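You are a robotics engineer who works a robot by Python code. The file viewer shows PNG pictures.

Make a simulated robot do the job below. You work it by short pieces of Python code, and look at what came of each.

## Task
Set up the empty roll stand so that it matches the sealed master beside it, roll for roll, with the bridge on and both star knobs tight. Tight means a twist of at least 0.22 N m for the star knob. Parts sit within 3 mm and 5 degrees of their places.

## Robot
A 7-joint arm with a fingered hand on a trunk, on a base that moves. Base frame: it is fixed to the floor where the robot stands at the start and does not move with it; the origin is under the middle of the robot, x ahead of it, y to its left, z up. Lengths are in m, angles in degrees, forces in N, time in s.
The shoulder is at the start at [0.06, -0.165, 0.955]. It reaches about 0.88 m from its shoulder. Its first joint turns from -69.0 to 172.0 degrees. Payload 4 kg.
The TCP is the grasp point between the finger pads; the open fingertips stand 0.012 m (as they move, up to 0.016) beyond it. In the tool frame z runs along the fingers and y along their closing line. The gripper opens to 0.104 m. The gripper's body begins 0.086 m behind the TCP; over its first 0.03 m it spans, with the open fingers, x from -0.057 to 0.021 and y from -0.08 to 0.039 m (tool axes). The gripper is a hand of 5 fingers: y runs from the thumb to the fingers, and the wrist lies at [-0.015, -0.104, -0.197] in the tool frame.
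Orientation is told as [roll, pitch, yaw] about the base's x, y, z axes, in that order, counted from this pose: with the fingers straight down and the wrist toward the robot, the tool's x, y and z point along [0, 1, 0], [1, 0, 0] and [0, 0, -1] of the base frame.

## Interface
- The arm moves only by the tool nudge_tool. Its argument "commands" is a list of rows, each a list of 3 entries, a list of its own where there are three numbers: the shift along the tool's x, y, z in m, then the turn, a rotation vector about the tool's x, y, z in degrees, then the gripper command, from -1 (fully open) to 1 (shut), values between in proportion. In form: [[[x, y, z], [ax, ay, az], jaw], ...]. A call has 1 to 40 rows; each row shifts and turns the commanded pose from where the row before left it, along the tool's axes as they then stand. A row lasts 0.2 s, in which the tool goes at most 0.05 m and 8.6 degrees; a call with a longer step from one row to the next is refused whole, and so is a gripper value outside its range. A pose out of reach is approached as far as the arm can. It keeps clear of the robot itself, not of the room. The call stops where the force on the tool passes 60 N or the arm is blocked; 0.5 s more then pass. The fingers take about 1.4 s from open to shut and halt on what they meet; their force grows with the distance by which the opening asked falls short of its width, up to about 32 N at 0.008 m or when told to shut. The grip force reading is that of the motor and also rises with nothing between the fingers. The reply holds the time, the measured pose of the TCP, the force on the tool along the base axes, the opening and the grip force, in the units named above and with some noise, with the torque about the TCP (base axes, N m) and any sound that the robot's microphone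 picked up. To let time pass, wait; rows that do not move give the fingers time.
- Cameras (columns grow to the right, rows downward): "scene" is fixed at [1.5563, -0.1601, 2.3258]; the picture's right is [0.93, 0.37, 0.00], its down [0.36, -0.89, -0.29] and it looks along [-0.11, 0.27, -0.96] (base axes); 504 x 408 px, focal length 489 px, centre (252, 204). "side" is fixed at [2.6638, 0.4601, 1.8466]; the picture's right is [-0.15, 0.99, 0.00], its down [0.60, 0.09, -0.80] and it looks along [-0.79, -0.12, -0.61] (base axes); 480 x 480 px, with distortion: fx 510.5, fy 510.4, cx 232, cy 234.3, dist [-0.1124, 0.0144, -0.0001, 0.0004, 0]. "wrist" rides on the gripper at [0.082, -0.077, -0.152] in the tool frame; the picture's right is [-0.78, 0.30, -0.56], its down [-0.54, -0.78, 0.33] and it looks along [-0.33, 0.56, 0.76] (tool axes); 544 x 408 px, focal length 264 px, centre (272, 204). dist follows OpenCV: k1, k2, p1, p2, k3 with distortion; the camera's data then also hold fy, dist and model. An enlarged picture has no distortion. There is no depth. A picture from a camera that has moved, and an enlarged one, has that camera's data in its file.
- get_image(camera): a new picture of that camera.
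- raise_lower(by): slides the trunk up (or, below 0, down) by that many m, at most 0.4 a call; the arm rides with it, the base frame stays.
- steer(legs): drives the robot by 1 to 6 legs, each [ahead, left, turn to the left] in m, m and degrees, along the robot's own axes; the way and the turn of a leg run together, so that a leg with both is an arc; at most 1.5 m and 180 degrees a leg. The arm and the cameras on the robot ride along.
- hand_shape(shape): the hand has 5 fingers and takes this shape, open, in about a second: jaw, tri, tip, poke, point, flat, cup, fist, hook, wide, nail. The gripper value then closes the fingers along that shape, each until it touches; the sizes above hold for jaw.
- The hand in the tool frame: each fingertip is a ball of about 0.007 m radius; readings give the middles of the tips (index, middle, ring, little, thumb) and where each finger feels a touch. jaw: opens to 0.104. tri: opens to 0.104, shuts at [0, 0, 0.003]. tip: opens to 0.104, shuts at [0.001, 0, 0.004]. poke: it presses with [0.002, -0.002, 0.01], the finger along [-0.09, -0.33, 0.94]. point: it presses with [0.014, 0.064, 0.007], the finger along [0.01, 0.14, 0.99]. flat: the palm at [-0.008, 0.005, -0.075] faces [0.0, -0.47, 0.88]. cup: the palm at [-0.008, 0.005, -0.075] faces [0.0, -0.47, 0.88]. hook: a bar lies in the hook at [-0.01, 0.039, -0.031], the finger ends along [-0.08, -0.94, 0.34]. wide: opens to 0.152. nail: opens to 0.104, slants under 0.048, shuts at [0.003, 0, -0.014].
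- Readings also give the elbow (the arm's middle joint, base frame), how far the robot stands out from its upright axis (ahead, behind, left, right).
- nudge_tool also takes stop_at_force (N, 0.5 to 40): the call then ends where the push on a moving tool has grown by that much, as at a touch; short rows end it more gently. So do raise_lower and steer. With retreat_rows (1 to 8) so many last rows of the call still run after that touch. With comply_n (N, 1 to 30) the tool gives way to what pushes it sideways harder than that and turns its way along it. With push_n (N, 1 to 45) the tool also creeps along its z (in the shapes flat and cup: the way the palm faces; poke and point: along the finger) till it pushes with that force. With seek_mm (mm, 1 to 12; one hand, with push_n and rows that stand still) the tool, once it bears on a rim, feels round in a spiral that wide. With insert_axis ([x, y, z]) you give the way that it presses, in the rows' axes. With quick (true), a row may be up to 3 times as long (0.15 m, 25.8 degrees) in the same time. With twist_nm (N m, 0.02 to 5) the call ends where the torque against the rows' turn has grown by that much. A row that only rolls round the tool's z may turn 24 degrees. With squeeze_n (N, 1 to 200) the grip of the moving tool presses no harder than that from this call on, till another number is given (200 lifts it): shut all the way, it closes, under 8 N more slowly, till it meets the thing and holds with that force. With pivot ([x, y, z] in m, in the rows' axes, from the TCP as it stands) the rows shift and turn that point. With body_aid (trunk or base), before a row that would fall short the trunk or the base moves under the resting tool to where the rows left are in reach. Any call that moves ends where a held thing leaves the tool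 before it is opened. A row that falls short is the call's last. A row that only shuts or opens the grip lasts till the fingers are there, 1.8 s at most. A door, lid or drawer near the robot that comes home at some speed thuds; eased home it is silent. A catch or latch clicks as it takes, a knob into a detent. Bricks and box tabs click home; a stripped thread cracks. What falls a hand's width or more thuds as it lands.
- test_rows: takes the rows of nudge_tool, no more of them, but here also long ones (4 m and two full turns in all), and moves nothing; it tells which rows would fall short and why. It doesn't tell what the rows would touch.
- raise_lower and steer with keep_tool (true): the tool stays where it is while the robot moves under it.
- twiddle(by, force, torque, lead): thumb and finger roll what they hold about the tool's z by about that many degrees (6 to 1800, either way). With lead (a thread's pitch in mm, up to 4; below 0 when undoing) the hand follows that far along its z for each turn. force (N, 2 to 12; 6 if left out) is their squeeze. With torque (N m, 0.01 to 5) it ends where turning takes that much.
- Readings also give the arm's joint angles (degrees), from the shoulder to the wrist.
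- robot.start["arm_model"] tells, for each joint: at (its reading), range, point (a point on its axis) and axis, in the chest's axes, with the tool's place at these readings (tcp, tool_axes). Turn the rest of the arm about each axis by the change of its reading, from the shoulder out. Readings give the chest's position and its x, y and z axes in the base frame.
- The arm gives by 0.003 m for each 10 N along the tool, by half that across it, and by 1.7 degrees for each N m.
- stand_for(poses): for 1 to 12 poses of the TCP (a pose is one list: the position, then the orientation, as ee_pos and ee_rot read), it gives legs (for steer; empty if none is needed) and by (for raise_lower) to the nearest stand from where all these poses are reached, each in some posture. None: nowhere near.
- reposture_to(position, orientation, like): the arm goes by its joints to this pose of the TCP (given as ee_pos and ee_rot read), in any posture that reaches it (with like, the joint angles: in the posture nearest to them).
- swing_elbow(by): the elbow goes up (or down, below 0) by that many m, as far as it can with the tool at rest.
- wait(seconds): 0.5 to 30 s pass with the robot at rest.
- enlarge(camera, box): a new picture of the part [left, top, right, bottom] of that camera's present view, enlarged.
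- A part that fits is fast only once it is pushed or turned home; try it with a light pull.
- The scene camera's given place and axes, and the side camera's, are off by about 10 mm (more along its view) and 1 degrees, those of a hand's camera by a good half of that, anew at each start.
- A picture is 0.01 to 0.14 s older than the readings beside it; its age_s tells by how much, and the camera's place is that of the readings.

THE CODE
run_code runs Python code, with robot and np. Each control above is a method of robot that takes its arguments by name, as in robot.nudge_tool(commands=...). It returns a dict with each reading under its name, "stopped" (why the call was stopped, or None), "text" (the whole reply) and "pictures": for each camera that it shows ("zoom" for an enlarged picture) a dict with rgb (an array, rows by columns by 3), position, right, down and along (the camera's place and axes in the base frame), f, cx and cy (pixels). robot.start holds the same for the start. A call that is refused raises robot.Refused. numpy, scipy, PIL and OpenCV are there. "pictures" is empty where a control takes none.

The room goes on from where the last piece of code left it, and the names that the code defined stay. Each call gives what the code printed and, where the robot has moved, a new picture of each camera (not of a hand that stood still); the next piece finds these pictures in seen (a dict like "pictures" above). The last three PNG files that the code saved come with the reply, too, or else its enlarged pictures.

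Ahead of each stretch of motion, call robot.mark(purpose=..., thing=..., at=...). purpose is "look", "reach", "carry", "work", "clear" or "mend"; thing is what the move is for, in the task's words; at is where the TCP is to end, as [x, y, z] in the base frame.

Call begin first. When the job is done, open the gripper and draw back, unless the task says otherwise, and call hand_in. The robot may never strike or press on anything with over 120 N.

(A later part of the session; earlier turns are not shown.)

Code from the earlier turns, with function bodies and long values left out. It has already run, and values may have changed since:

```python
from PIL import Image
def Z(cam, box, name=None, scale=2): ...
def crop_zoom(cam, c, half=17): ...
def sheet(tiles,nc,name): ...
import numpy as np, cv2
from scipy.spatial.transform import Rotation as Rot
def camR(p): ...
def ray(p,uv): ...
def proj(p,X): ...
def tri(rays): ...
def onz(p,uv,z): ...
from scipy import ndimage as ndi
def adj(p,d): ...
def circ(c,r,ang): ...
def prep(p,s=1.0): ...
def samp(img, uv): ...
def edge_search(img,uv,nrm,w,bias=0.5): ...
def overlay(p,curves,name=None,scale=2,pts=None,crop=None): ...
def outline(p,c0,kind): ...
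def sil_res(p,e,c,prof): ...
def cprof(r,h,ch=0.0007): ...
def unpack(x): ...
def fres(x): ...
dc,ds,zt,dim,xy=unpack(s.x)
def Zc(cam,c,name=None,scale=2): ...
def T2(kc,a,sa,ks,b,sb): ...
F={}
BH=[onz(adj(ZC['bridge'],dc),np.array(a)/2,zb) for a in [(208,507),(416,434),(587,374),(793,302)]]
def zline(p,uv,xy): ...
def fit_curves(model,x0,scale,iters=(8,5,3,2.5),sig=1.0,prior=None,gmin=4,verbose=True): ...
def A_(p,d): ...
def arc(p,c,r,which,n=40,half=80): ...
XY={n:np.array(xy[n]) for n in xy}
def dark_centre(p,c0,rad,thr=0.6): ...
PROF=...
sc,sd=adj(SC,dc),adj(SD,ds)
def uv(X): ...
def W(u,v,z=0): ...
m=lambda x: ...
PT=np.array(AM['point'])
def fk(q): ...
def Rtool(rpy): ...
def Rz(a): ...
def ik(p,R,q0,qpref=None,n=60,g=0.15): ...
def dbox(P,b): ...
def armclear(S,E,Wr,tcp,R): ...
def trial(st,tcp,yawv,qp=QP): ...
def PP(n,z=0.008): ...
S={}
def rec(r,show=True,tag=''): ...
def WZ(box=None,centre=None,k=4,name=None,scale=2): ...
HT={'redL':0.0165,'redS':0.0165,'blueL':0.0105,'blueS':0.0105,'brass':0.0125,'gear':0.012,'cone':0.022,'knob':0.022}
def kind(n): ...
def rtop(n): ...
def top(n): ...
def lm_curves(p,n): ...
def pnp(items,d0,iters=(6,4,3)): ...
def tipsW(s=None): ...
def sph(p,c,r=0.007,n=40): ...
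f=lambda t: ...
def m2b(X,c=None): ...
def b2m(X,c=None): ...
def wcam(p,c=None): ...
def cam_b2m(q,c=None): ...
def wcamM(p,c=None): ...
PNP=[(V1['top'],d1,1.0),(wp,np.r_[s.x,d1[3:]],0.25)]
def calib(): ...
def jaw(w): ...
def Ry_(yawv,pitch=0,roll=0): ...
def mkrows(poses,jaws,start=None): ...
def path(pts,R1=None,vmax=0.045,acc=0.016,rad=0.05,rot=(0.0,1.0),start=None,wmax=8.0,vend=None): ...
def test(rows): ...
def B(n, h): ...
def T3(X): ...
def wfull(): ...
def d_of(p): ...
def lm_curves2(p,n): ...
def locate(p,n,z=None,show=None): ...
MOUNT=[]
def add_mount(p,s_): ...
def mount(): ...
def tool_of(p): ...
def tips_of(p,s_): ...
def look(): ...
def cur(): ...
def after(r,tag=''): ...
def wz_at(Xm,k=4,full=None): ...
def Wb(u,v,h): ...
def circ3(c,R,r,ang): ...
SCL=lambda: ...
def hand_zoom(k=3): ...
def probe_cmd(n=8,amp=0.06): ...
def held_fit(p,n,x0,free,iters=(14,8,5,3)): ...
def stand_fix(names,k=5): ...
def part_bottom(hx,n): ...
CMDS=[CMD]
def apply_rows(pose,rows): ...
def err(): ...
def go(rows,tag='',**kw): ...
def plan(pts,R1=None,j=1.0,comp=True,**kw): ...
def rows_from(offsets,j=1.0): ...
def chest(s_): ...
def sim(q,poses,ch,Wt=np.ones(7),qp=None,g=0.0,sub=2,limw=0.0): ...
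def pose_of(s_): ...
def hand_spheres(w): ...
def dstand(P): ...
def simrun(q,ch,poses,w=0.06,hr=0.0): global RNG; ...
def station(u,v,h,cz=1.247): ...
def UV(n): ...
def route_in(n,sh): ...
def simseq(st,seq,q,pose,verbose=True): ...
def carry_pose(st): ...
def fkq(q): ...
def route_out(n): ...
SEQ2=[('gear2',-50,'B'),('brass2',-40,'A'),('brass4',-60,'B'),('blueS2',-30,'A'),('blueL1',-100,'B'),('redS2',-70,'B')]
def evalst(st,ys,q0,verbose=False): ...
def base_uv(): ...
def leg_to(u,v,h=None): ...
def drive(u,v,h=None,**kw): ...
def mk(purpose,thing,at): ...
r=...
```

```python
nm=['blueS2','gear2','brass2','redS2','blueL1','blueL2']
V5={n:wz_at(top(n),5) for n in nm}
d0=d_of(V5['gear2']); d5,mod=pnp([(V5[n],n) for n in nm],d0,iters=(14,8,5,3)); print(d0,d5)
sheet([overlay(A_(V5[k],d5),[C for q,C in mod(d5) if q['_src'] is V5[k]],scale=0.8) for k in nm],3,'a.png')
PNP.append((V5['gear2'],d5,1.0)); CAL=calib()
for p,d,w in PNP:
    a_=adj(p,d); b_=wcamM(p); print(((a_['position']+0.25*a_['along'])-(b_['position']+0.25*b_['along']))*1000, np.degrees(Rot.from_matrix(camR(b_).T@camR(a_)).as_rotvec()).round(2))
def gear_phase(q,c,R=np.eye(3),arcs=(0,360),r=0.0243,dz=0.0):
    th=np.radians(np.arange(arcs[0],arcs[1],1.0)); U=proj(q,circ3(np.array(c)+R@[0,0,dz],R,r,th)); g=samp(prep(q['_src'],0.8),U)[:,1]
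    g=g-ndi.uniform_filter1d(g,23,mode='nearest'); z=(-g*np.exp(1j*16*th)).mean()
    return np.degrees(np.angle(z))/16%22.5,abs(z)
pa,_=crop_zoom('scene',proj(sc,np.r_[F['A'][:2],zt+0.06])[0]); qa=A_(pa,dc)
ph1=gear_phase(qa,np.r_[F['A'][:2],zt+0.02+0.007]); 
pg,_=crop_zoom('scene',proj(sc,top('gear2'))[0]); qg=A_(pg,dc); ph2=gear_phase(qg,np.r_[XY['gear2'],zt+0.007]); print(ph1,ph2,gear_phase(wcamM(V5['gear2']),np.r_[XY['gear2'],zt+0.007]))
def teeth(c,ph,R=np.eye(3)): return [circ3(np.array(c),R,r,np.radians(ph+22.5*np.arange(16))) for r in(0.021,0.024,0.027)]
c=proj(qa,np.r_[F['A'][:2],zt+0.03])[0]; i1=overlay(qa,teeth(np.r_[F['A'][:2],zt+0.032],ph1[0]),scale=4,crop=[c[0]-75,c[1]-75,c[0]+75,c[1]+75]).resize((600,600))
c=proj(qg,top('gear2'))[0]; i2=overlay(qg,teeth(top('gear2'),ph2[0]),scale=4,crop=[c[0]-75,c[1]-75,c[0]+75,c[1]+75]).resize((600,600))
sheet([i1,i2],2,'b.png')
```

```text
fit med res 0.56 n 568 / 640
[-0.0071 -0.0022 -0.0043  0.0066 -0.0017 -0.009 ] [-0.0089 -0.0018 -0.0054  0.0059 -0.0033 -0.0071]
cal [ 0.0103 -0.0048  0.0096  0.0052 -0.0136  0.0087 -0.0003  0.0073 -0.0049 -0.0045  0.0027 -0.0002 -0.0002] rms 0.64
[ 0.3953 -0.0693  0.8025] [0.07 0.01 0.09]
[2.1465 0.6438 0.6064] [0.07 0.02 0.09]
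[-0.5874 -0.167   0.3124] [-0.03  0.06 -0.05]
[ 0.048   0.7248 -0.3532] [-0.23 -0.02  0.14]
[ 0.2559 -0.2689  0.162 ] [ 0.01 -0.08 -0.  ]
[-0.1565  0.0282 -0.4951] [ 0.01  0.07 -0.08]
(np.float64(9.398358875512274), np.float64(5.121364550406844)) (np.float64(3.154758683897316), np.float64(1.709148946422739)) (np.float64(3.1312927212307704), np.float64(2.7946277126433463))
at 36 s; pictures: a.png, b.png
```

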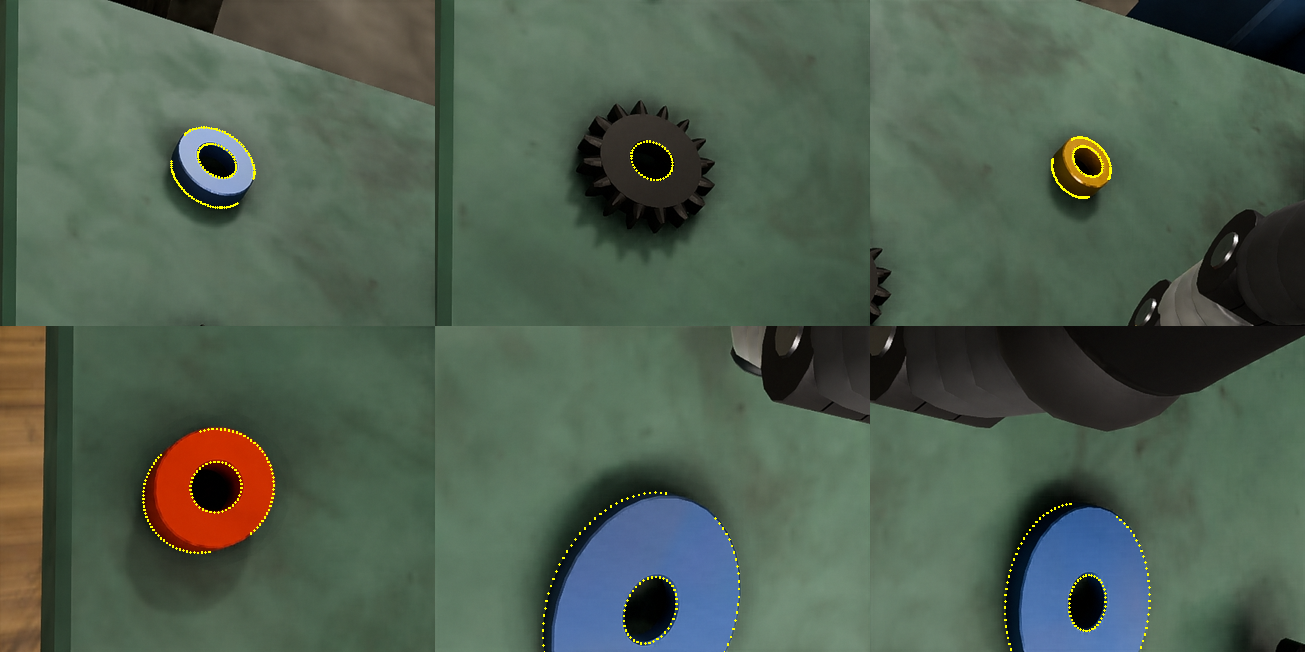

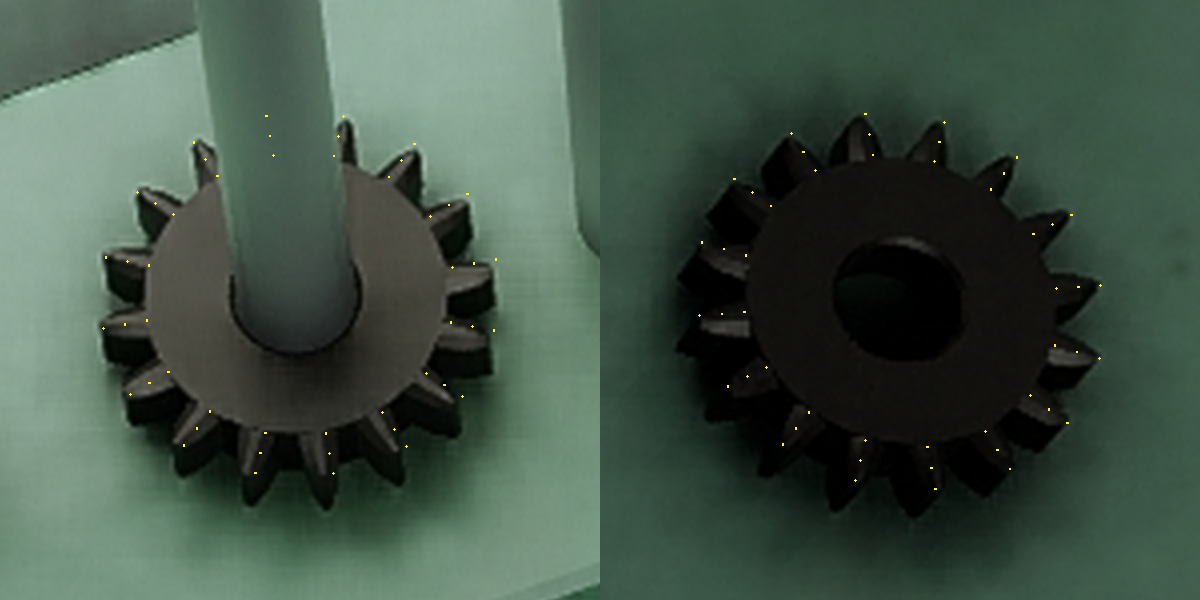

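```python
GW={'gear':0.055,'brass':0.027,'blueS':0.034,'blueL':0.059,'redS':0.040,'redL':0.054,'coneA':0.057,'coneD':0.057,'coneB':0.036,'coneC':0.036}
GZ={'gear':0.0117,'brass':0.0120,'blueS':0.0114,'blueL':0.0114,'redS':0.0135,'redL':0.0135,'coneA':0.0215,'coneD':0.0215,'coneB':0.0232,'coneC':0.0232}
gw=lambda n:GW.get(n,GW.get(kind(n))); gz=lambda n:GZ.get(n,GZ.get(kind(n)))
def poses_of(rows):
    o=[];p=CMDS[0]
    for r in rows: p=apply_rows(p,[r]); o.append(p)
    return o
def check(rows,w=0.06,lim=0.012):
    q,res,el=simrun(S['joint angles'],chest(S),poses_of(rows),w); print('sim',q.round(0),el,res)
    ok=test(rows); return ok and res['armM']>lim and res['armS']>lim and res['tab']>0.03, res
def reach(n,yawv,via,margin=0.02,rot=(0.1,0.85),hmin=0.01,R=None,up=0.011,run=True,**kw):
    mk('reach',NAME[n],B(n,gz(n)))
    rows=plan(via+[B(n,gz(n)+up)],Ry_(yawv) if R is None else R,j=jaw(gw(n)+margin),comp=False,rad=0.1,rot=rot,**kw)
    ok,res=check(rows,gw(n)+margin)
    if run and ok and res['handM']>hmin: return go(rows,'reach')
    print('NOT RUN')
def grasp(n,margin=0.02,sq=8,dz=0.0,R=None,dt=(0,0,0)):
    t,Rt=cur(); gp=locate(wz_at(top(n),4),n); tgt=gp+[0,0,gz(n)+dz]+Rt@np.array(dt)
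    rows=plan([tgt],R,j=jaw(gw(n)+margin),vmax=0.008,acc=0.006)+[[[0,0,0],[0,0,0],1.0]]
    r=go(rows,'grasp',squeeze_n=sq); print('     tips',r['fingertips'])
    t,Rt=cur(); z0=(Rt.T@(np.r_[t[:2],gp[2]+HT[kind(n)]*SCL()]-t))[2]
    hx,im=held_fit(hand_zoom(4 if gw(n)<0.045 else 3.2),n,[0,0,z0,0,0,0],[0,1,5]); HELD[:]=[n,hx]; im.save('a.png'); return r
HELD=[None,None]
NAME={n:{'gear':'gear','brass':'brass spacer','blueS':'small blue roll','blueL':'large blue roll','redS':'small red roll','redL':'large red roll','cone':'steel cone roll','knob':'star knob','bridg':'bridge'}[kind(n)] for n in XY}
NAME['gear2']='second gear'
r=reach('gear2',-50.3,[B('gear2',0.15)])
if r: grasp('gear2',R=Ry_(-50.3))
```

```text
sim [ 59.  27. -71.  77.  26. -84.  86.] [1.1  0.1  0.25] {'armM': 0.109, 'armS': 0.234, 'handM': 0.1, 'handS': 0.416, 'err': 0.0, 'tab': 0.181, 'dq': 9.248}
10 rows: every row is in reach
reach t=38.6 stop=None tcp=[1.1941 0.4618 0.0213] rpy=[  0.1   0.4 -50.2] F=[-0.3, -0.4, 0.7] T=[0.01, 0.0, 0.0] w=0.0742 g=0.0
     q [58.7, 26.8, -70.0, 76.4, 25.3, -83.9, 85.6] elbow [1.11 0.1  0.25] base [ 1.482 -0.163] -60.3 cz 1.25 
     true-cmd mm [ 2.6  1.8 -1.7] deg [ 0.37 -0.14  0.11]
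locate gear2 diff mm [ 1.5 -0.1]
grasp t=40.9 stop=None tcp=[1.1898 0.4616 0.0139] rpy=[ -0.   -0.3 -50.2] F=[0.7, 0.8, -0.3] T=[-0.04, -0.03, 0.0] w=0.0453 g=8.5
     q [58.1, 26.6, -70.4, 75.5, 24.2, -82.8, 86.0] elbow [1.11 0.1  0.25] base [ 1.482 -0.163] -60.3 cz 1.25 {'touch': [[0.0078, 0.0255, 0.0044], [-0.0052, 0.0257, 0.0038], None, None, [0.0008, -0.0269, 0.0028]]}
     true-cmd mm [0.5 0.9 0.3] deg [ 0.09 -0.08  0.23]
     tips [[0.0091, 0.0311, 0.0041], [-0.009, 0.0293, 0.0038], [-0.025, -0.007, -0.0577], [-0.0359, -0.008, -0.0636], [0.0003, -0.0304, 0.003]]
held gear2 top centre mm [0.7 0.3 1.4] tilt [0. 0.] size 0.0002
at 41 s; pictures: scene, wrist, side, a.png
```

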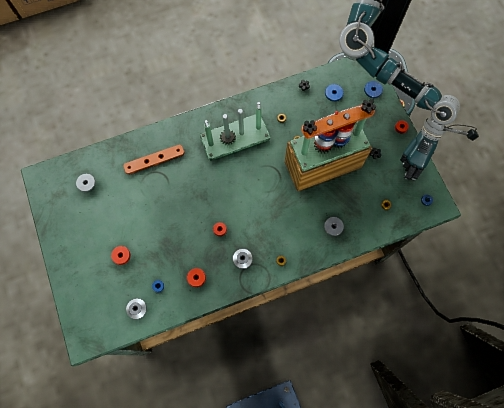

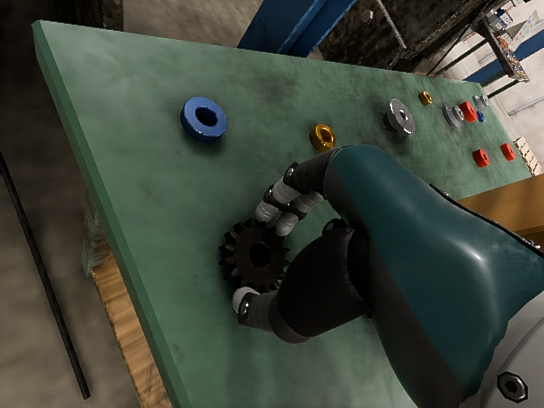

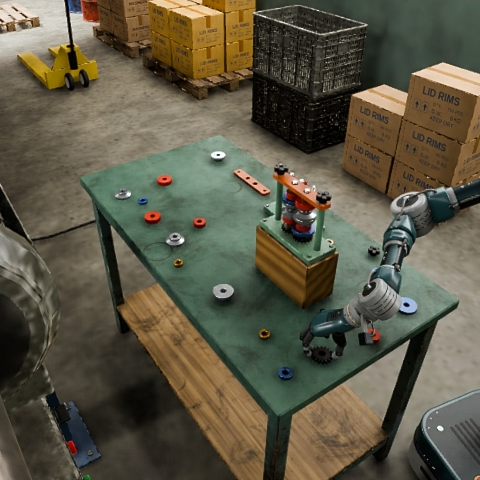

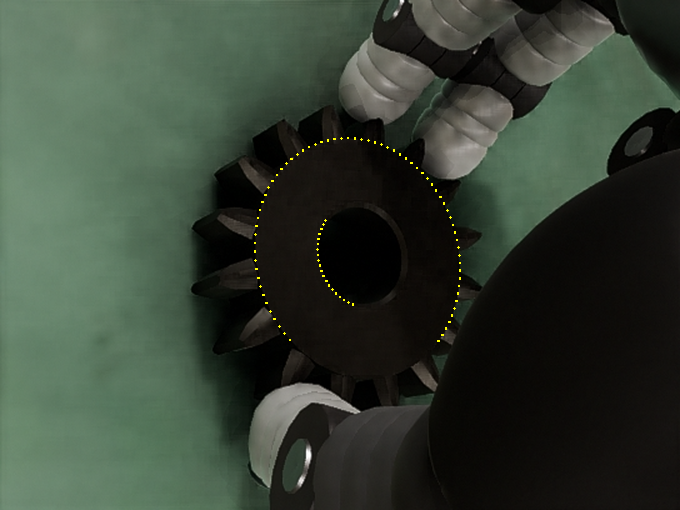

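```python
print('mount sd mm',np.std([a for a,b in MOUNT],0)*1000,np.mean([a for a,b in MOUNT],0))
def held_phase():
    p=hand_zoom(3.2); t,R=tool_of(p); hx=HELD[1]; q=wcam(p); c=t+R@hx[:3]
    # in base angles, from the teeth that stand free against the background
    a0=np.degrees(np.arctan2(R[1,0],R[0,0]))
    ph=gear_phase(q,c-[0,0,0.006],arcs=(a0-56,a0+57),r=0.024)
    return ph,overlay(q,teeth(c-[0,0,0.001],ph[0]),scale=1.25)
ph,im=held_phase(); t,R=cur(); psi=np.degrees(np.arctan2(R[1,1],R[0,1])); print(ph,'teeth rel. to tool y',(ph[0]-psi)%22.5)
SH_TOP=0.172*SCL()
def carry(sh,yawv,via,gap=0.008,rot=(0.1,0.9),run=True,hmin=0.015,**kw):
    n,hx=HELD; R=Ry_(yawv); bot=hx[:3]+[0,0,HT[kind(n)]*SCL()]
    extra=max(0,0.011-bot[2])
    hov=m2b(F[sh])+[0,0,gap+extra]-R@bot
    mk('carry',NAME[n],m2b(F[sh])-[0,0,0.06])
    rows=plan(via+[hov+[0,0,0.028],hov],R,j=1.0,comp=False,rad=0.1,rot=rot,**kw)
    ok,res=check(rows,gw(n))
    if run and ok and res['handM']>hmin: return go(rows,'carry')
    print('NOT RUN')
def aim(sh,names):
    n,hx=HELD; pz=hand_zoom(4 if gw(n)<0.045 else 3.2)
    hx2,im1=held_fit(pz,n,hx,[0,1,3,4,5]); s_,im2=stand_fix(names); shaft=m2b(F[sh]+s_)
    pb,Rp=part_bottom(hx2,n); d=shaft-pb; print('shaft top - part bottom mm',(d*1000).round(1),'axis tilt deg',np.degrees(Rp[:2,2]).round(1))
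    aa=np.linspace(0,6.28,50); im3=overlay(wcam(pz),[circ(shaft,0.0058,aa),circ(pb,0.008,aa)],scale=1.25)
    AIM[:]=[d,shaft,hx2]; sheet([im1,im2,im3],2,'a.png'); return d
AIM=[None]*3
rel=(ph[0]-psi)%22.5; want=18.75+np.degrees(CAL[3]); cands=[(want-rel+22.5*k)+47.8 for k in range(-12,0)]; ys=min(cands,key=lambda y:abs(y+141)); print('yaw at stand',ys); im.save('b.png')
t=cur()[0]
r=carry('B',ys,[t+[0,0,0.11],Wb(1.17,0.16,0.21),Wb(0.88,0.14,0.235)])
if r: aim('B',['A','P1'])
```

```text
mount sd mm [0.7677 0.8789 0.9641] [ 0.082  -0.0761 -0.1525]
(np.float64(13.30658265292899), np.float64(5.321410535243751)) teeth rel. to tool y 21.286633510487803
yaw at stand -134.43939893729134
sim [ 116.   64. -139.   56.   79.  -88.  111.] [ 0.97 -0.06  0.46] {'armM': 0.069, 'armS': 0.18, 'handM': 0.045, 'handS': 0.018, 'err': 0.007, 'tab': 0.182, 'dq': 17.657}
22 rows: every row is in reach
carry t=46.6 stop=None tcp=[0.7191 0.1523 0.1942] rpy=[ -0.2   0.2 225.5] F=[-0.1, 0.3, -1.3] T=[0.01, -0.01, 0.01] w=0.0433 g=7.8
     q [106.8, 67.6, -118.7, 56.8, 67.7, -95.0, 109.4] elbow [ 0.97 -0.07  0.44] base [ 1.482 -0.163] -60.3 cz 1.2474 {'touch': [[0.0086, 0.0257, 0.0037], [-0.0078, 0.024, 0.0038], None, None, [0.0011, -0.0271, 0.0032]]}
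     true-cmd mm [ 2.9 -1.9  0.3] deg [ 0.23 -0.23 -0.09]
held gear2 top centre mm [ 1.6 -0.3  1.4] tilt [ 1.3 -1.1] size 0.0028
stand shift mm [ 1.54 -0.32]
shaft top - part bottom mm [-2.3  2.2 -8.3] axis tilt deg [1.6 1.3]
at 47 s; pictures: scene, wrist, side, b.png, a.png
```

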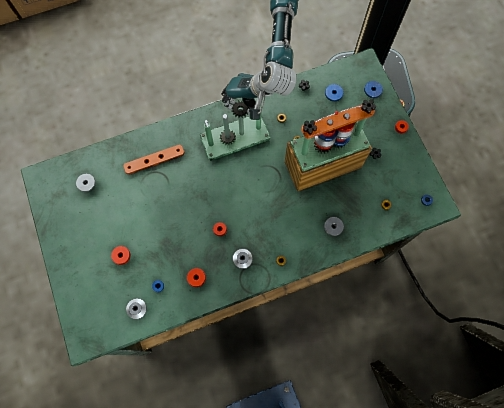

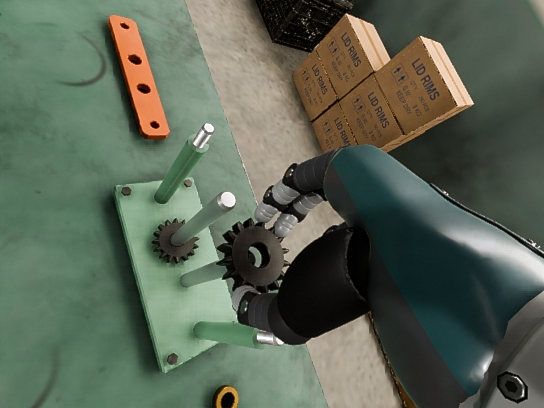

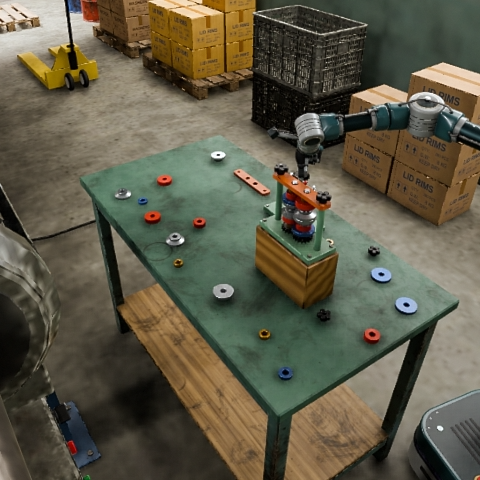

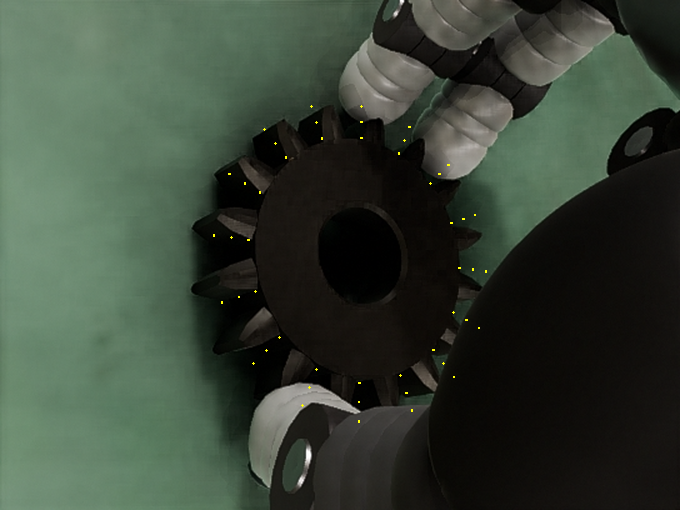

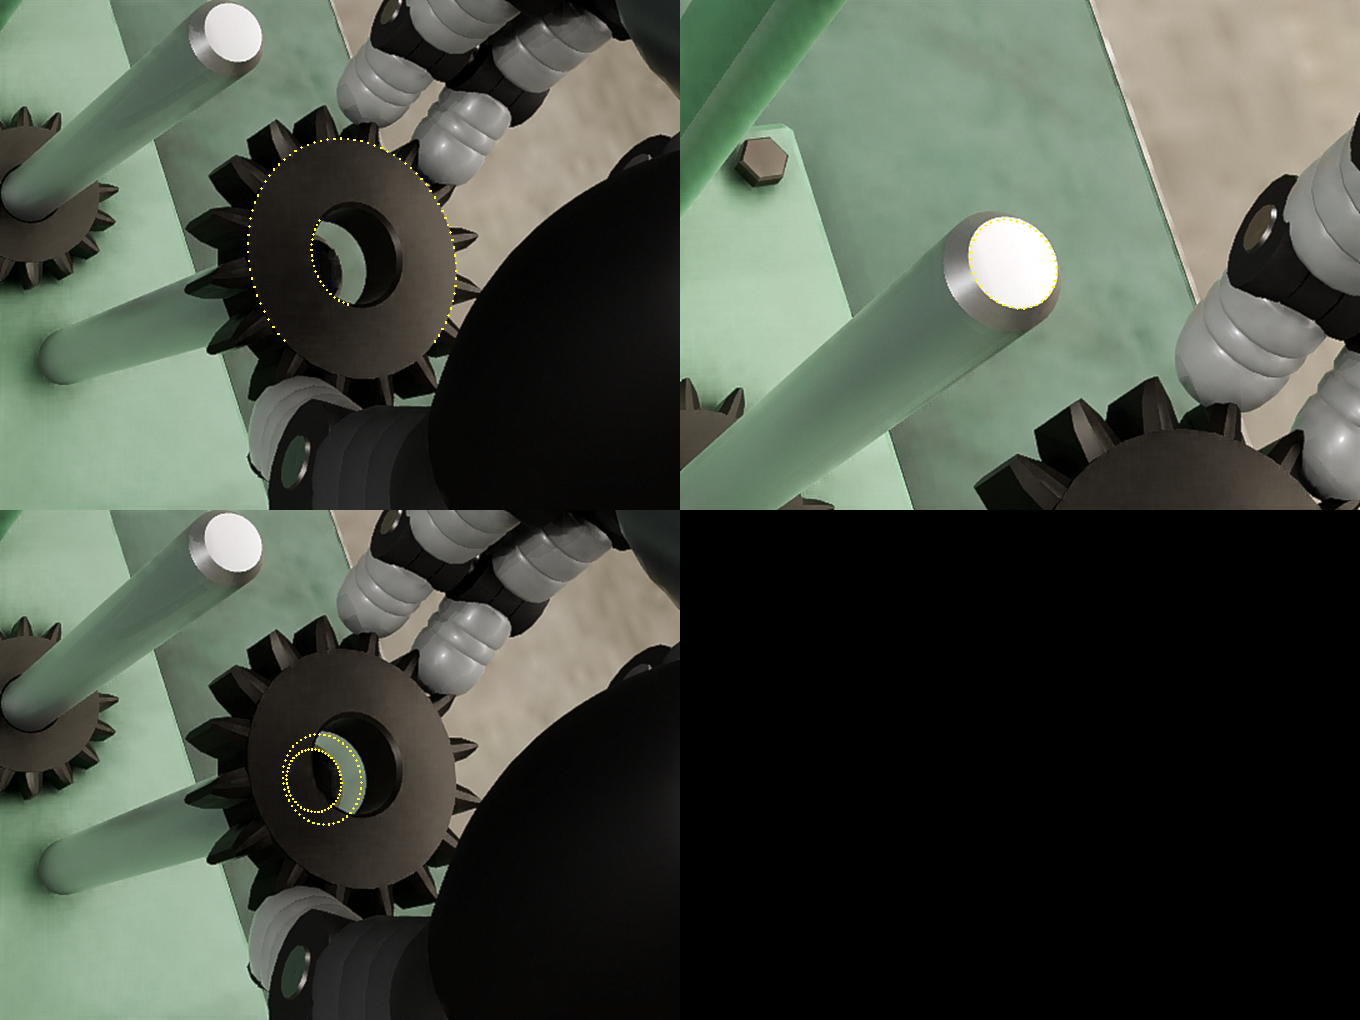

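```python
hx2=AIM[2]; p=hand_zoom(3.2); t,R=tool_of(p); q=wcam(p); c=t+R@hx2[:3]; psi=np.degrees(np.arctan2(R[1,1],R[0,1]))
a0=np.degrees(np.arctan2(R[1,0],R[0,0]))
ph=gear_phase(q,c-[0,0,0.006],arcs=(a0-40,a0+50),r=0.0255); print(ph,(ph[0]-psi)%22.5)
i1=overlay(q,teeth(c-[0,0,0.002],ph[0]),scale=1.25)
pa,_=crop_zoom('scene',proj(sc,b2m(c))[0]); qa=A_(pa,dc); cm=b2m(c); cc=proj(qa,cm)[0]
i2=overlay(qa,teeth(cm-[0,0,0.002],ph[0]-np.degrees(CAL[3]))+[circ(cm,0.0206,np.linspace(0,6.28,50))],scale=3.4,crop=[cc[0]-100,cc[1]-75,cc[0]+100,cc[1]+75]).resize((680,510))
sheet([i1,i2],2,'a.png')
```

```text
(np.float64(13.55620385547769), np.float64(25.83762684559819)) 15.883944319764453
at 47 s; pictures: a.png
```

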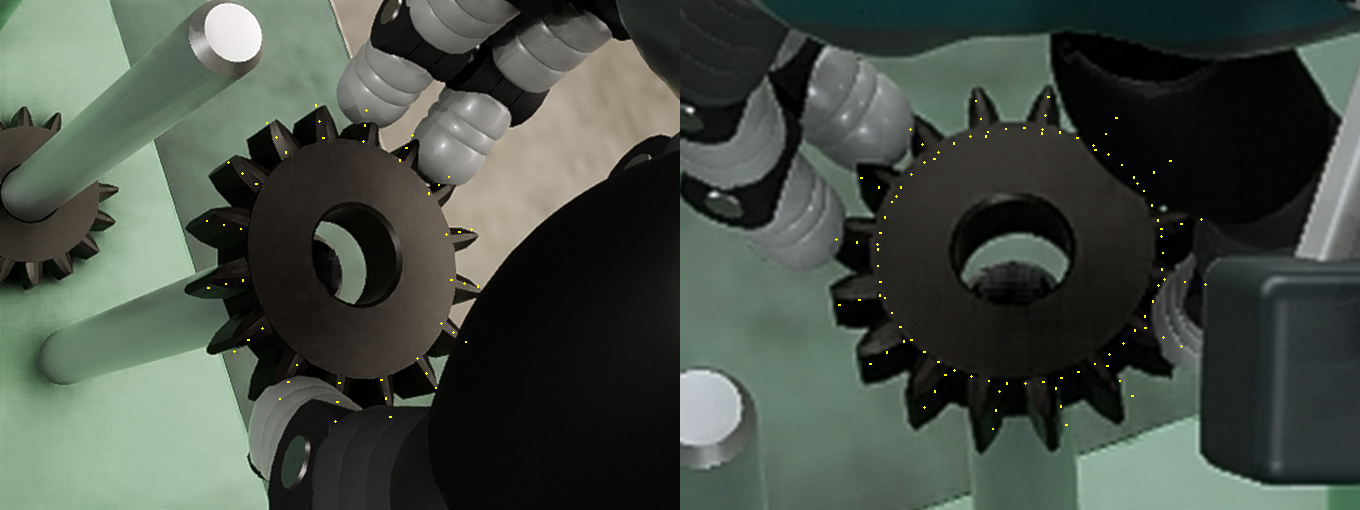

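```python
def centre(gap=0.004,dyaw=0.0):
    d,shaft,hx2=AIM; n=HELD[0]; t,R=cur(); pb,_=part_bottom(hx2,n); R1=Rz(dyaw)@R
    tgt=shaft+[0,0,gap]-Rz(dyaw)@(pb-t)
    return go(plan([tgt],R1,vmax=0.004,acc=0.004,wmax=6),'centre')
def insert(depth=0.064,force=6,seat=None):
    d,shaft,hx2=AIM; n=HELD[0]; t,R=cur(); total=t[2]-(shaft[2]-depth); g=-d[2]
    if seat is not None:
        pb,_=part_bottom(hx2,n); total=min(total,pb[2]-(shaft[2]-SH_TOP+seat))
    zs=[max(0.001,g*0.35),max(0.002,g*0.7+0.0005),g+0.002,g+0.005,g+0.009]; zs=[z for z in zs if z<total-0.001]
    m=int(np.ceil((total-zs[-1])/0.005)); zs+=list(np.linspace(zs[-1],total,m+1)[1:])
    r=go(rows_from([[d[0],d[1],-z] for z in zs]),'insert',stop_at_force=force)
    hand_zoom(2.5); return r
def release(sh,w=None,z=0.228):
    n=HELD[0]; w=w or gw(n)+0.012; t,R=cur(); tgt=np.r_[t[:2],B(sh,z)[2]]
    mk('clear',NAME[n],tgt)
    r=go([[[0,0,0],[0,0,0],jaw(w)]]+plan([tgt],j=jaw(w)),'release')
    snd=[l for l in r['text'].split('\n') if 'sound' in l.lower() or 'thud' in l.lower() or 'click' in l.lower()]
    if snd: print(snd)
    return r
centre(0.004,-16); aim('B',['A','P1'])
```

```text
centre t=47.7 stop=None tcp=[0.721  0.1479 0.188 ] rpy=[ -0.1  -0.1 209.7] F=[-0.4, -0.5, -1.7] T=[0.02, 0.01, 0.06] w=0.0441 g=7.9
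     q [101.8, 62.0, -116.6, 45.2, 72.7, -100.4, 117.8] elbow [ 0.98 -0.04  0.43] base [ 1.482 -0.163] -60.3 cz 1.2474 {'touch': [[0.0066, 0.025, 0.0049], [-0.0062, 0.0236, 0.003], None, None, [0.0003, -0.0277, 0.0034]]}
     true-cmd mm [ 3.2  0.3 -1.5] deg [0.19 0.1  0.14]
held gear2 top centre mm [ 1.1 -0.8  1.4] tilt [ 0.9 -1.2] size 0.0019
stand shift mm [3.08 0.36]
shaft top - part bottom mm [ 0.7 -1.8 -2.2] axis tilt deg [1.2 1. ]
at 48 s; pictures: scene, wrist, side, a.png
```

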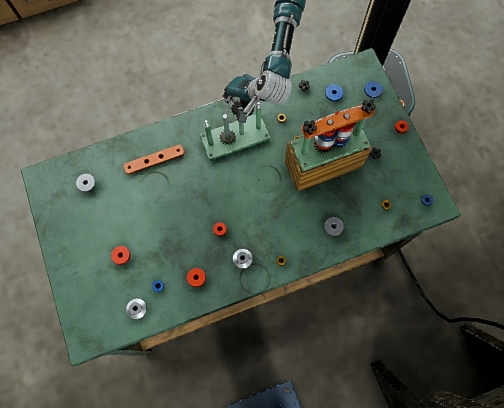

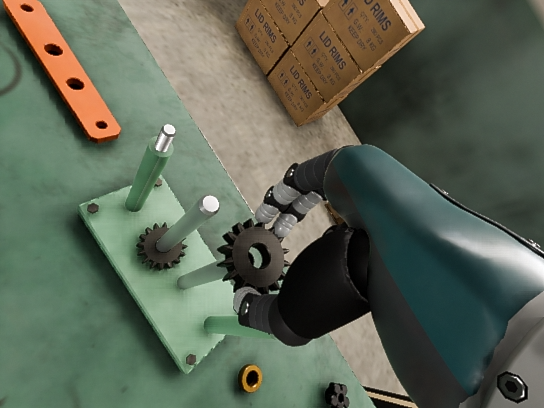

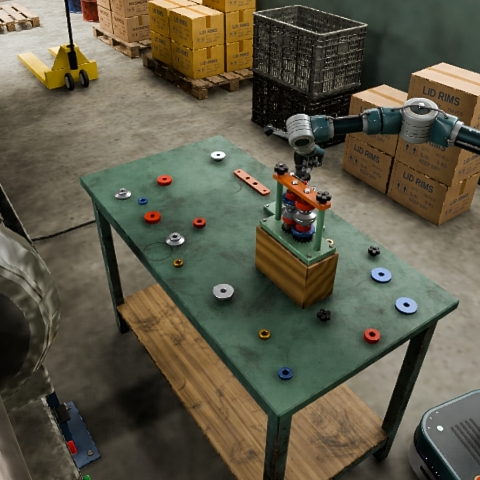

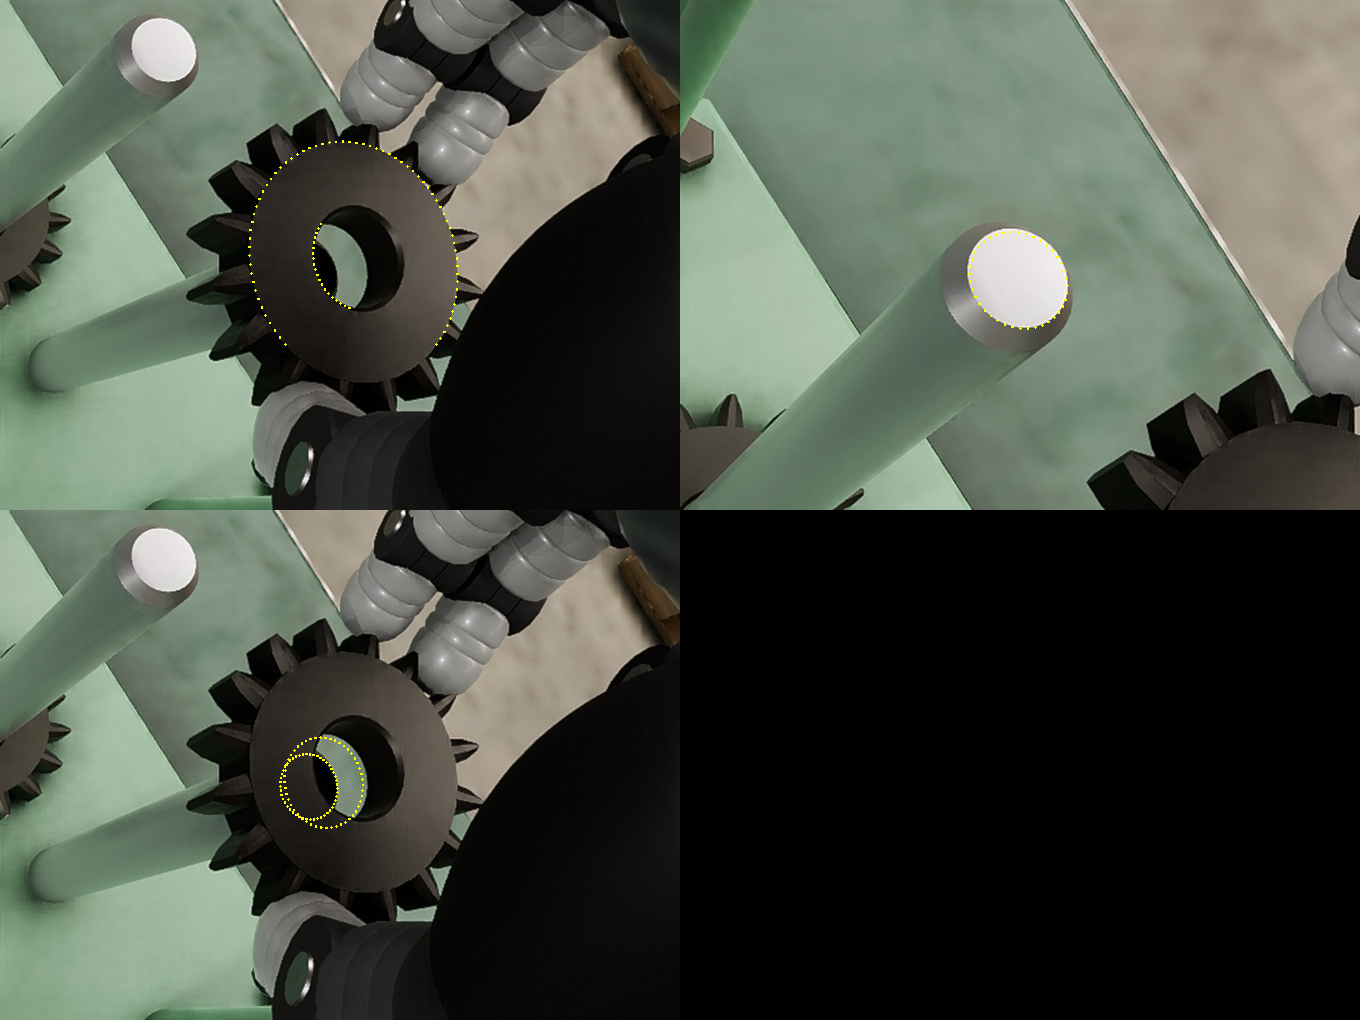

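```python
print('ee - camtool mm',(np.array(S['ee_pos'])-cur()[0])*1000)
def lm_curves3(p,n):
    if n in('A','B'): return [arc(p,F[n],0.00595,'all',n=24),arc(p,F[n]-[0,0,0.0036],0.0076,'near',n=16,half=70)]
    if n in('P1','P2'): return [arc(p,F[n],0.0036,'all',n=20),arc(p,np.r_[F[n][:2],zt+0.1553],0.0088,'near',n=20,half=80)]
    if n[:3]=='bot': return [arc(p,np.r_[F[n[3:]][:2],zt+0.02],0.0088 if n[3]=='P' else 0.0076,'near',n=30,half=80)]
    if n[:2]=='bh': return [arc(p,BH[int(n[2])],(0.0062,0.0092,0.0092,0.0062)[int(n[2])],'all',n=20)]
    return lm_curves(p,n)
def lm_pos(n):
    if n[:3]=='bot': return np.r_[F[n[3:]][:2],zt+0.02]
    if n[:2]=='bh': return BH[int(n[2])]
    return top(n)
def view_fit(names,rotsd=0.002,k=5):
    vs={n:wz_at(lm_pos(n),k) for n in names}; p0=vs[names[0]]; d0=d_of(p0)
    def model(x):
        o=[]
        for n,p in vs.items():
            q=A_(p,d0+x); o+=[(q,C) for C in lm_curves3(q,n)]
        return o
    x=fit_curves(lambda y:model(np.r_[y,0,0,0]),np.zeros(3),0.001,iters=(20,12,6),verbose=False)
    x6=fit_curves(model,np.r_[x,0,0,0],0.001,iters=(6,4,3),verbose=True)
    print('3dof',(x*1000).round(1),'6dof',(x6[:3]*1000).round(1),np.degrees(x6[3:]).round(2))
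    ims=[overlay(A_(p,d0+x6),[C for q,C in model(x6) if q['_src'] is p],scale=1.2,crop=[122,54,422,354]) for p in vs.values()]
    return d0+x6,p0,ims
d6,p6,ims=view_fit(['A','P1','botP1','botB','botP2','bh3','bh2','brass3'])
sheet(ims,4,'a.png')
def stand_in_view(X,d,p):
    """where M-point X lies in the base frame as the stated (calibrated) camera sees it"""
    a_=adj(p,d); b_=wcam(p); return b_['position']+camR(b_).T@camR(a_)@(X-a_['position'])*SCL()
shaft=stand_in_view(F['B'],d6,p6); print((shaft-m2b(F['B']))*1000, 'd',(shaft-part_bottom(AIM[2],'gear2')[0])*1000)
```

```text
ee - camtool mm [-3.0671 -0.0829  0.0581]
fit med res 0.63 n 345 / 414
3dof [-3.  -0.5  0.7] 6dof [-2.2 -0.7  0.5] [ 0.02  0.19 -0.14]
[ 2.4769  0.5022 -0.7123] d [ 0.1207 -1.695  -2.896 ]
at 48 s; pictures: a.png
```

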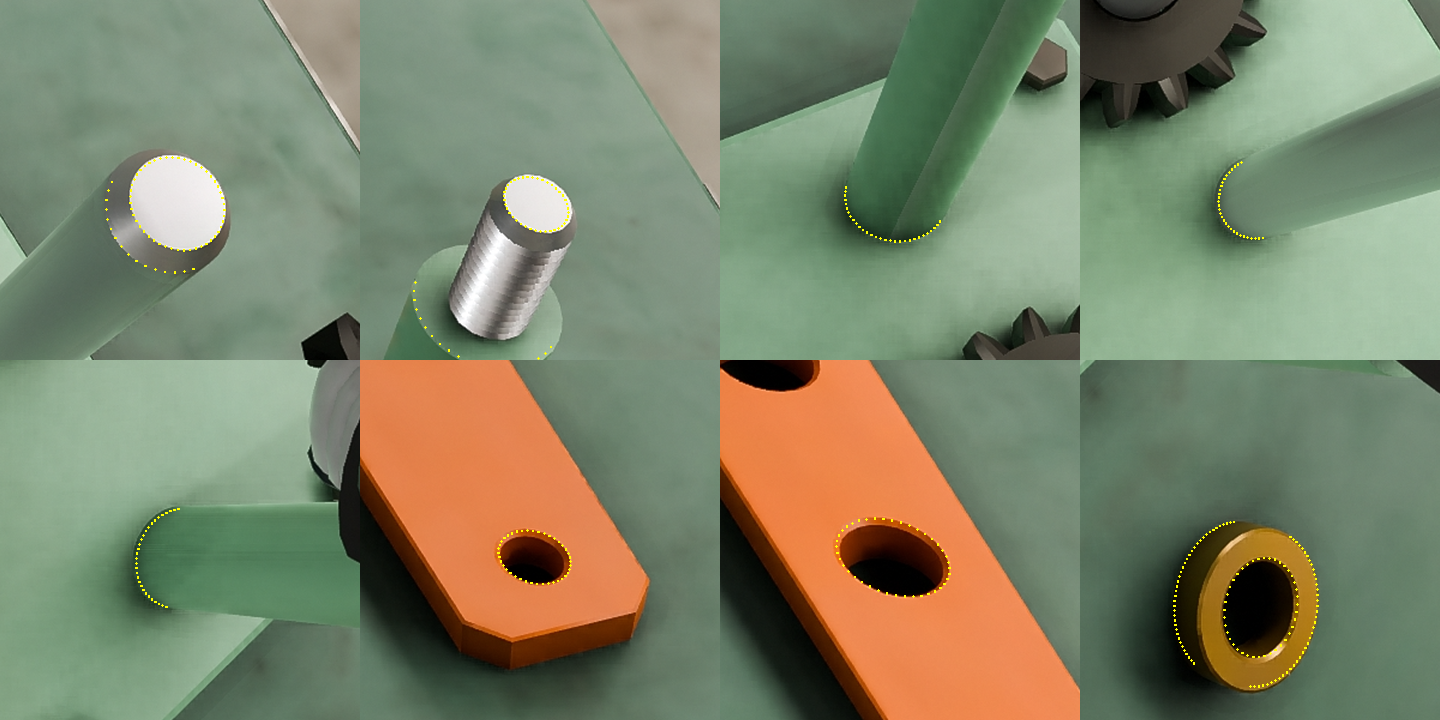

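```python
PNP.append((p6,d6,0.5))
def best_pose():
    t,R=cur(); Re=Rtool(S['ee_rot']); return 0.5*(t+np.array(S['ee_pos'])),Rot.from_matrix(np.array([R,Re])).mean().as_matrix()
def err():
    t,R=best_pose(); c,Rc=CMDS[0]; return t-c,Rot.from_matrix(R@Rc.T).as_rotvec()
AIM[0]=shaft-part_bottom(AIM[2],'gear2')[0]; AIM[1]=shaft
r=insert(0.063)
p=hand_zoom(2.5); Image.fromarray(p['rgb']).resize((1088,816),Image.LANCZOS).save('a.png')
p=hand_zoom(3.2); t,R=tool_of(p); q=wcam(p); c=t+R@AIM[2][:3]; a0=np.degrees(np.arctan2(R[1,0],R[0,0]))
print(gear_phase(q,c-[0,0,0.006],arcs=(a0-40,a0+50),r=0.0255))
```

```text
insert t=51.9 stop=None tcp=[0.7183 0.1477 0.1087] rpy=[ -0.1  -0.2 209.8] F=[1.6, 0.6, -1.1] T=[0.04, 0.01, -0.02] w=0.043 g=8.1
     q [87.8, 59.4, -112.2, 39.9, 75.2, -91.7, 120.2] elbow [ 0.98 -0.02  0.4 ] base [ 1.482 -0.163] -60.3 cz 1.256 {'touch': [[0.0083, 0.0245, 0.004], [-0.0087, 0.0228, 0.0038], None, None, [0.0002, -0.0273, 0.0038]]}
     true-cmd mm [ 0.1  0.4 -0.1] deg [0.22 0.19 0.26]
(np.float64(21.482176848375822), np.float64(40.21599951379328))
at 52 s; pictures: scene, wrist, side, a.png
```

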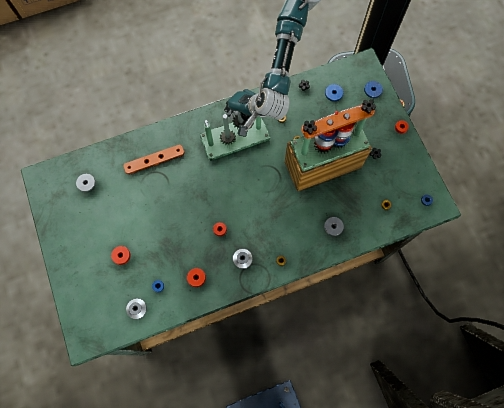

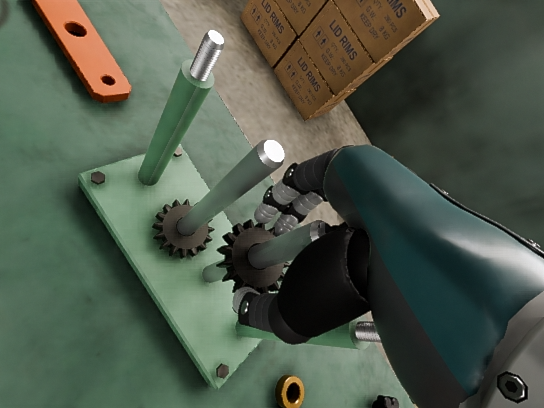

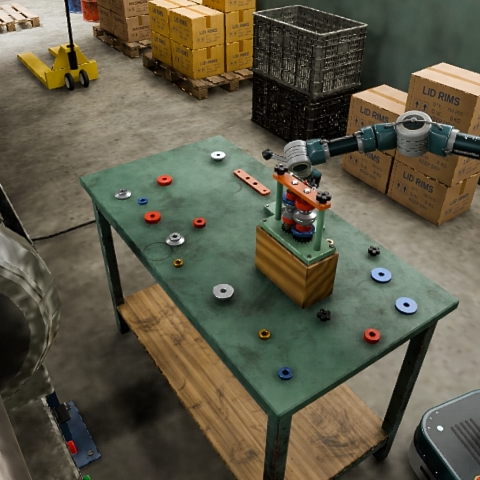

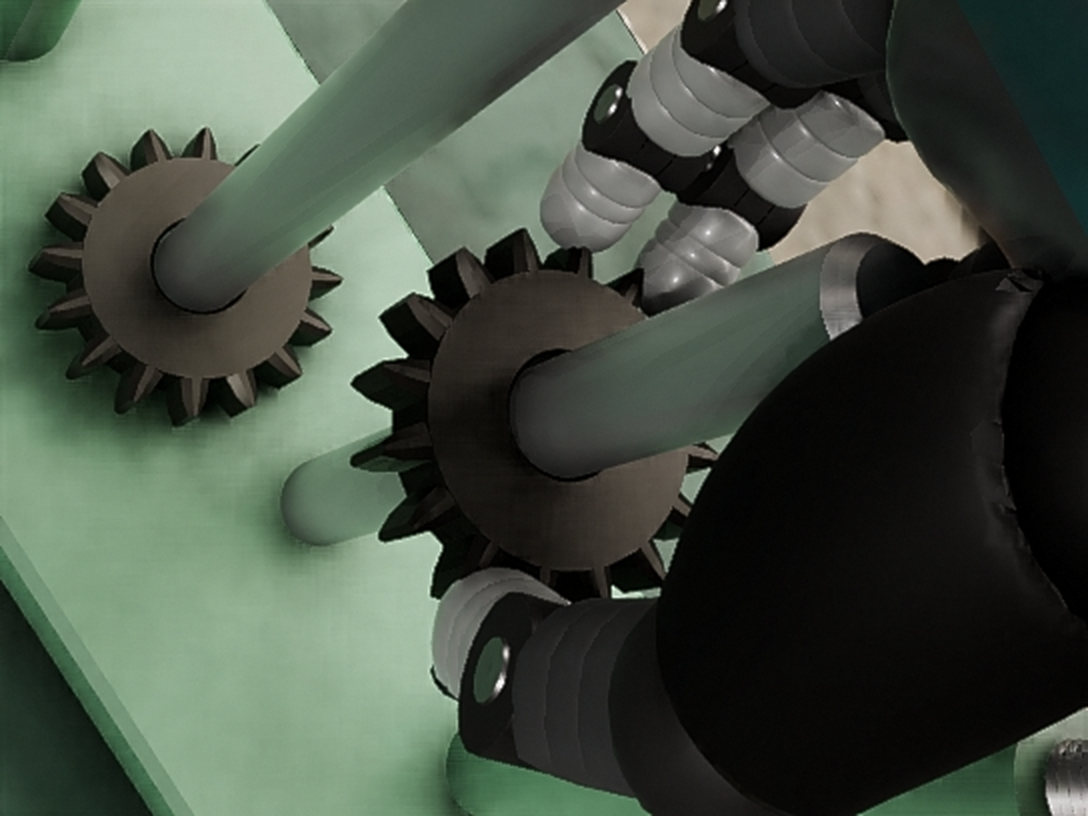

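```python
STACK={'A':['gear'],'B':['gear']}
PROF['gear']=[(0.0206,0.0125)]; 
for k,h in(('brass',0.0122),('blueS',0.0102),('blueL',0.0102),('redS',0.0163),('redL',0.0163)): PROF[k]=[(PROF[k][0][0],0),(PROF[k][0][0],h)]
def seat_h(sh): return 0.02+sum(PROF[t][-1][1] for t in STACK[sh])
def show_stack(name='b.png'):
    zc=0.02+0.7*max(seat_h('A')-0.02,seat_h('B')-0.02); mid=np.r_[0.5*(F['A']+F['B'])[:2],zt+zc]
    p,_=crop_zoom('scene',proj(sc,mid)[0]); q=A_(p,dc); w=wcamM(wz_at(mid,2.6)); ims=[]
    for cam in(q,w):
        cur_=[]
        for sh in 'AB':
            if STACK[sh]: cur_.append(arc(cam,(*F[sh][:2],zt+seat_h(sh)),PROF[STACK[sh][-1]][-1][0],'near',n=22,half=110))
        if cam is q:
            c=proj(q,mid)[0]; ims.append(overlay(q,cur_,scale=2.5,crop=[c[0]-136,c[1]-102,c[0]+136,c[1]+102]).resize((680,510)))
        else: ims.append(overlay(w,cur_,scale=1.25))
    sheet(ims,2,name)
release('B'); show_stack()
```

```text
release t=54.5 stop=None tcp=[0.7188 0.1486 0.2315] rpy=[ -0.2  -0.1 209.8] F=[0.4, -0.1, 0.3] T=[-0.02, -0.01, 0.0] w=0.0683 g=0.1
     q [102.3, 62.2, -109.5, 44.4, 66.7, -105.2, 114.7] elbow [ 0.98 -0.04  0.45] base [ 1.482 -0.163] -60.3 cz 1.256 
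     true-cmd mm [0.5 0.2 0.1] deg [0.25 0.17 0.21]
at 55 s; pictures: scene, wrist, side, b.png
```

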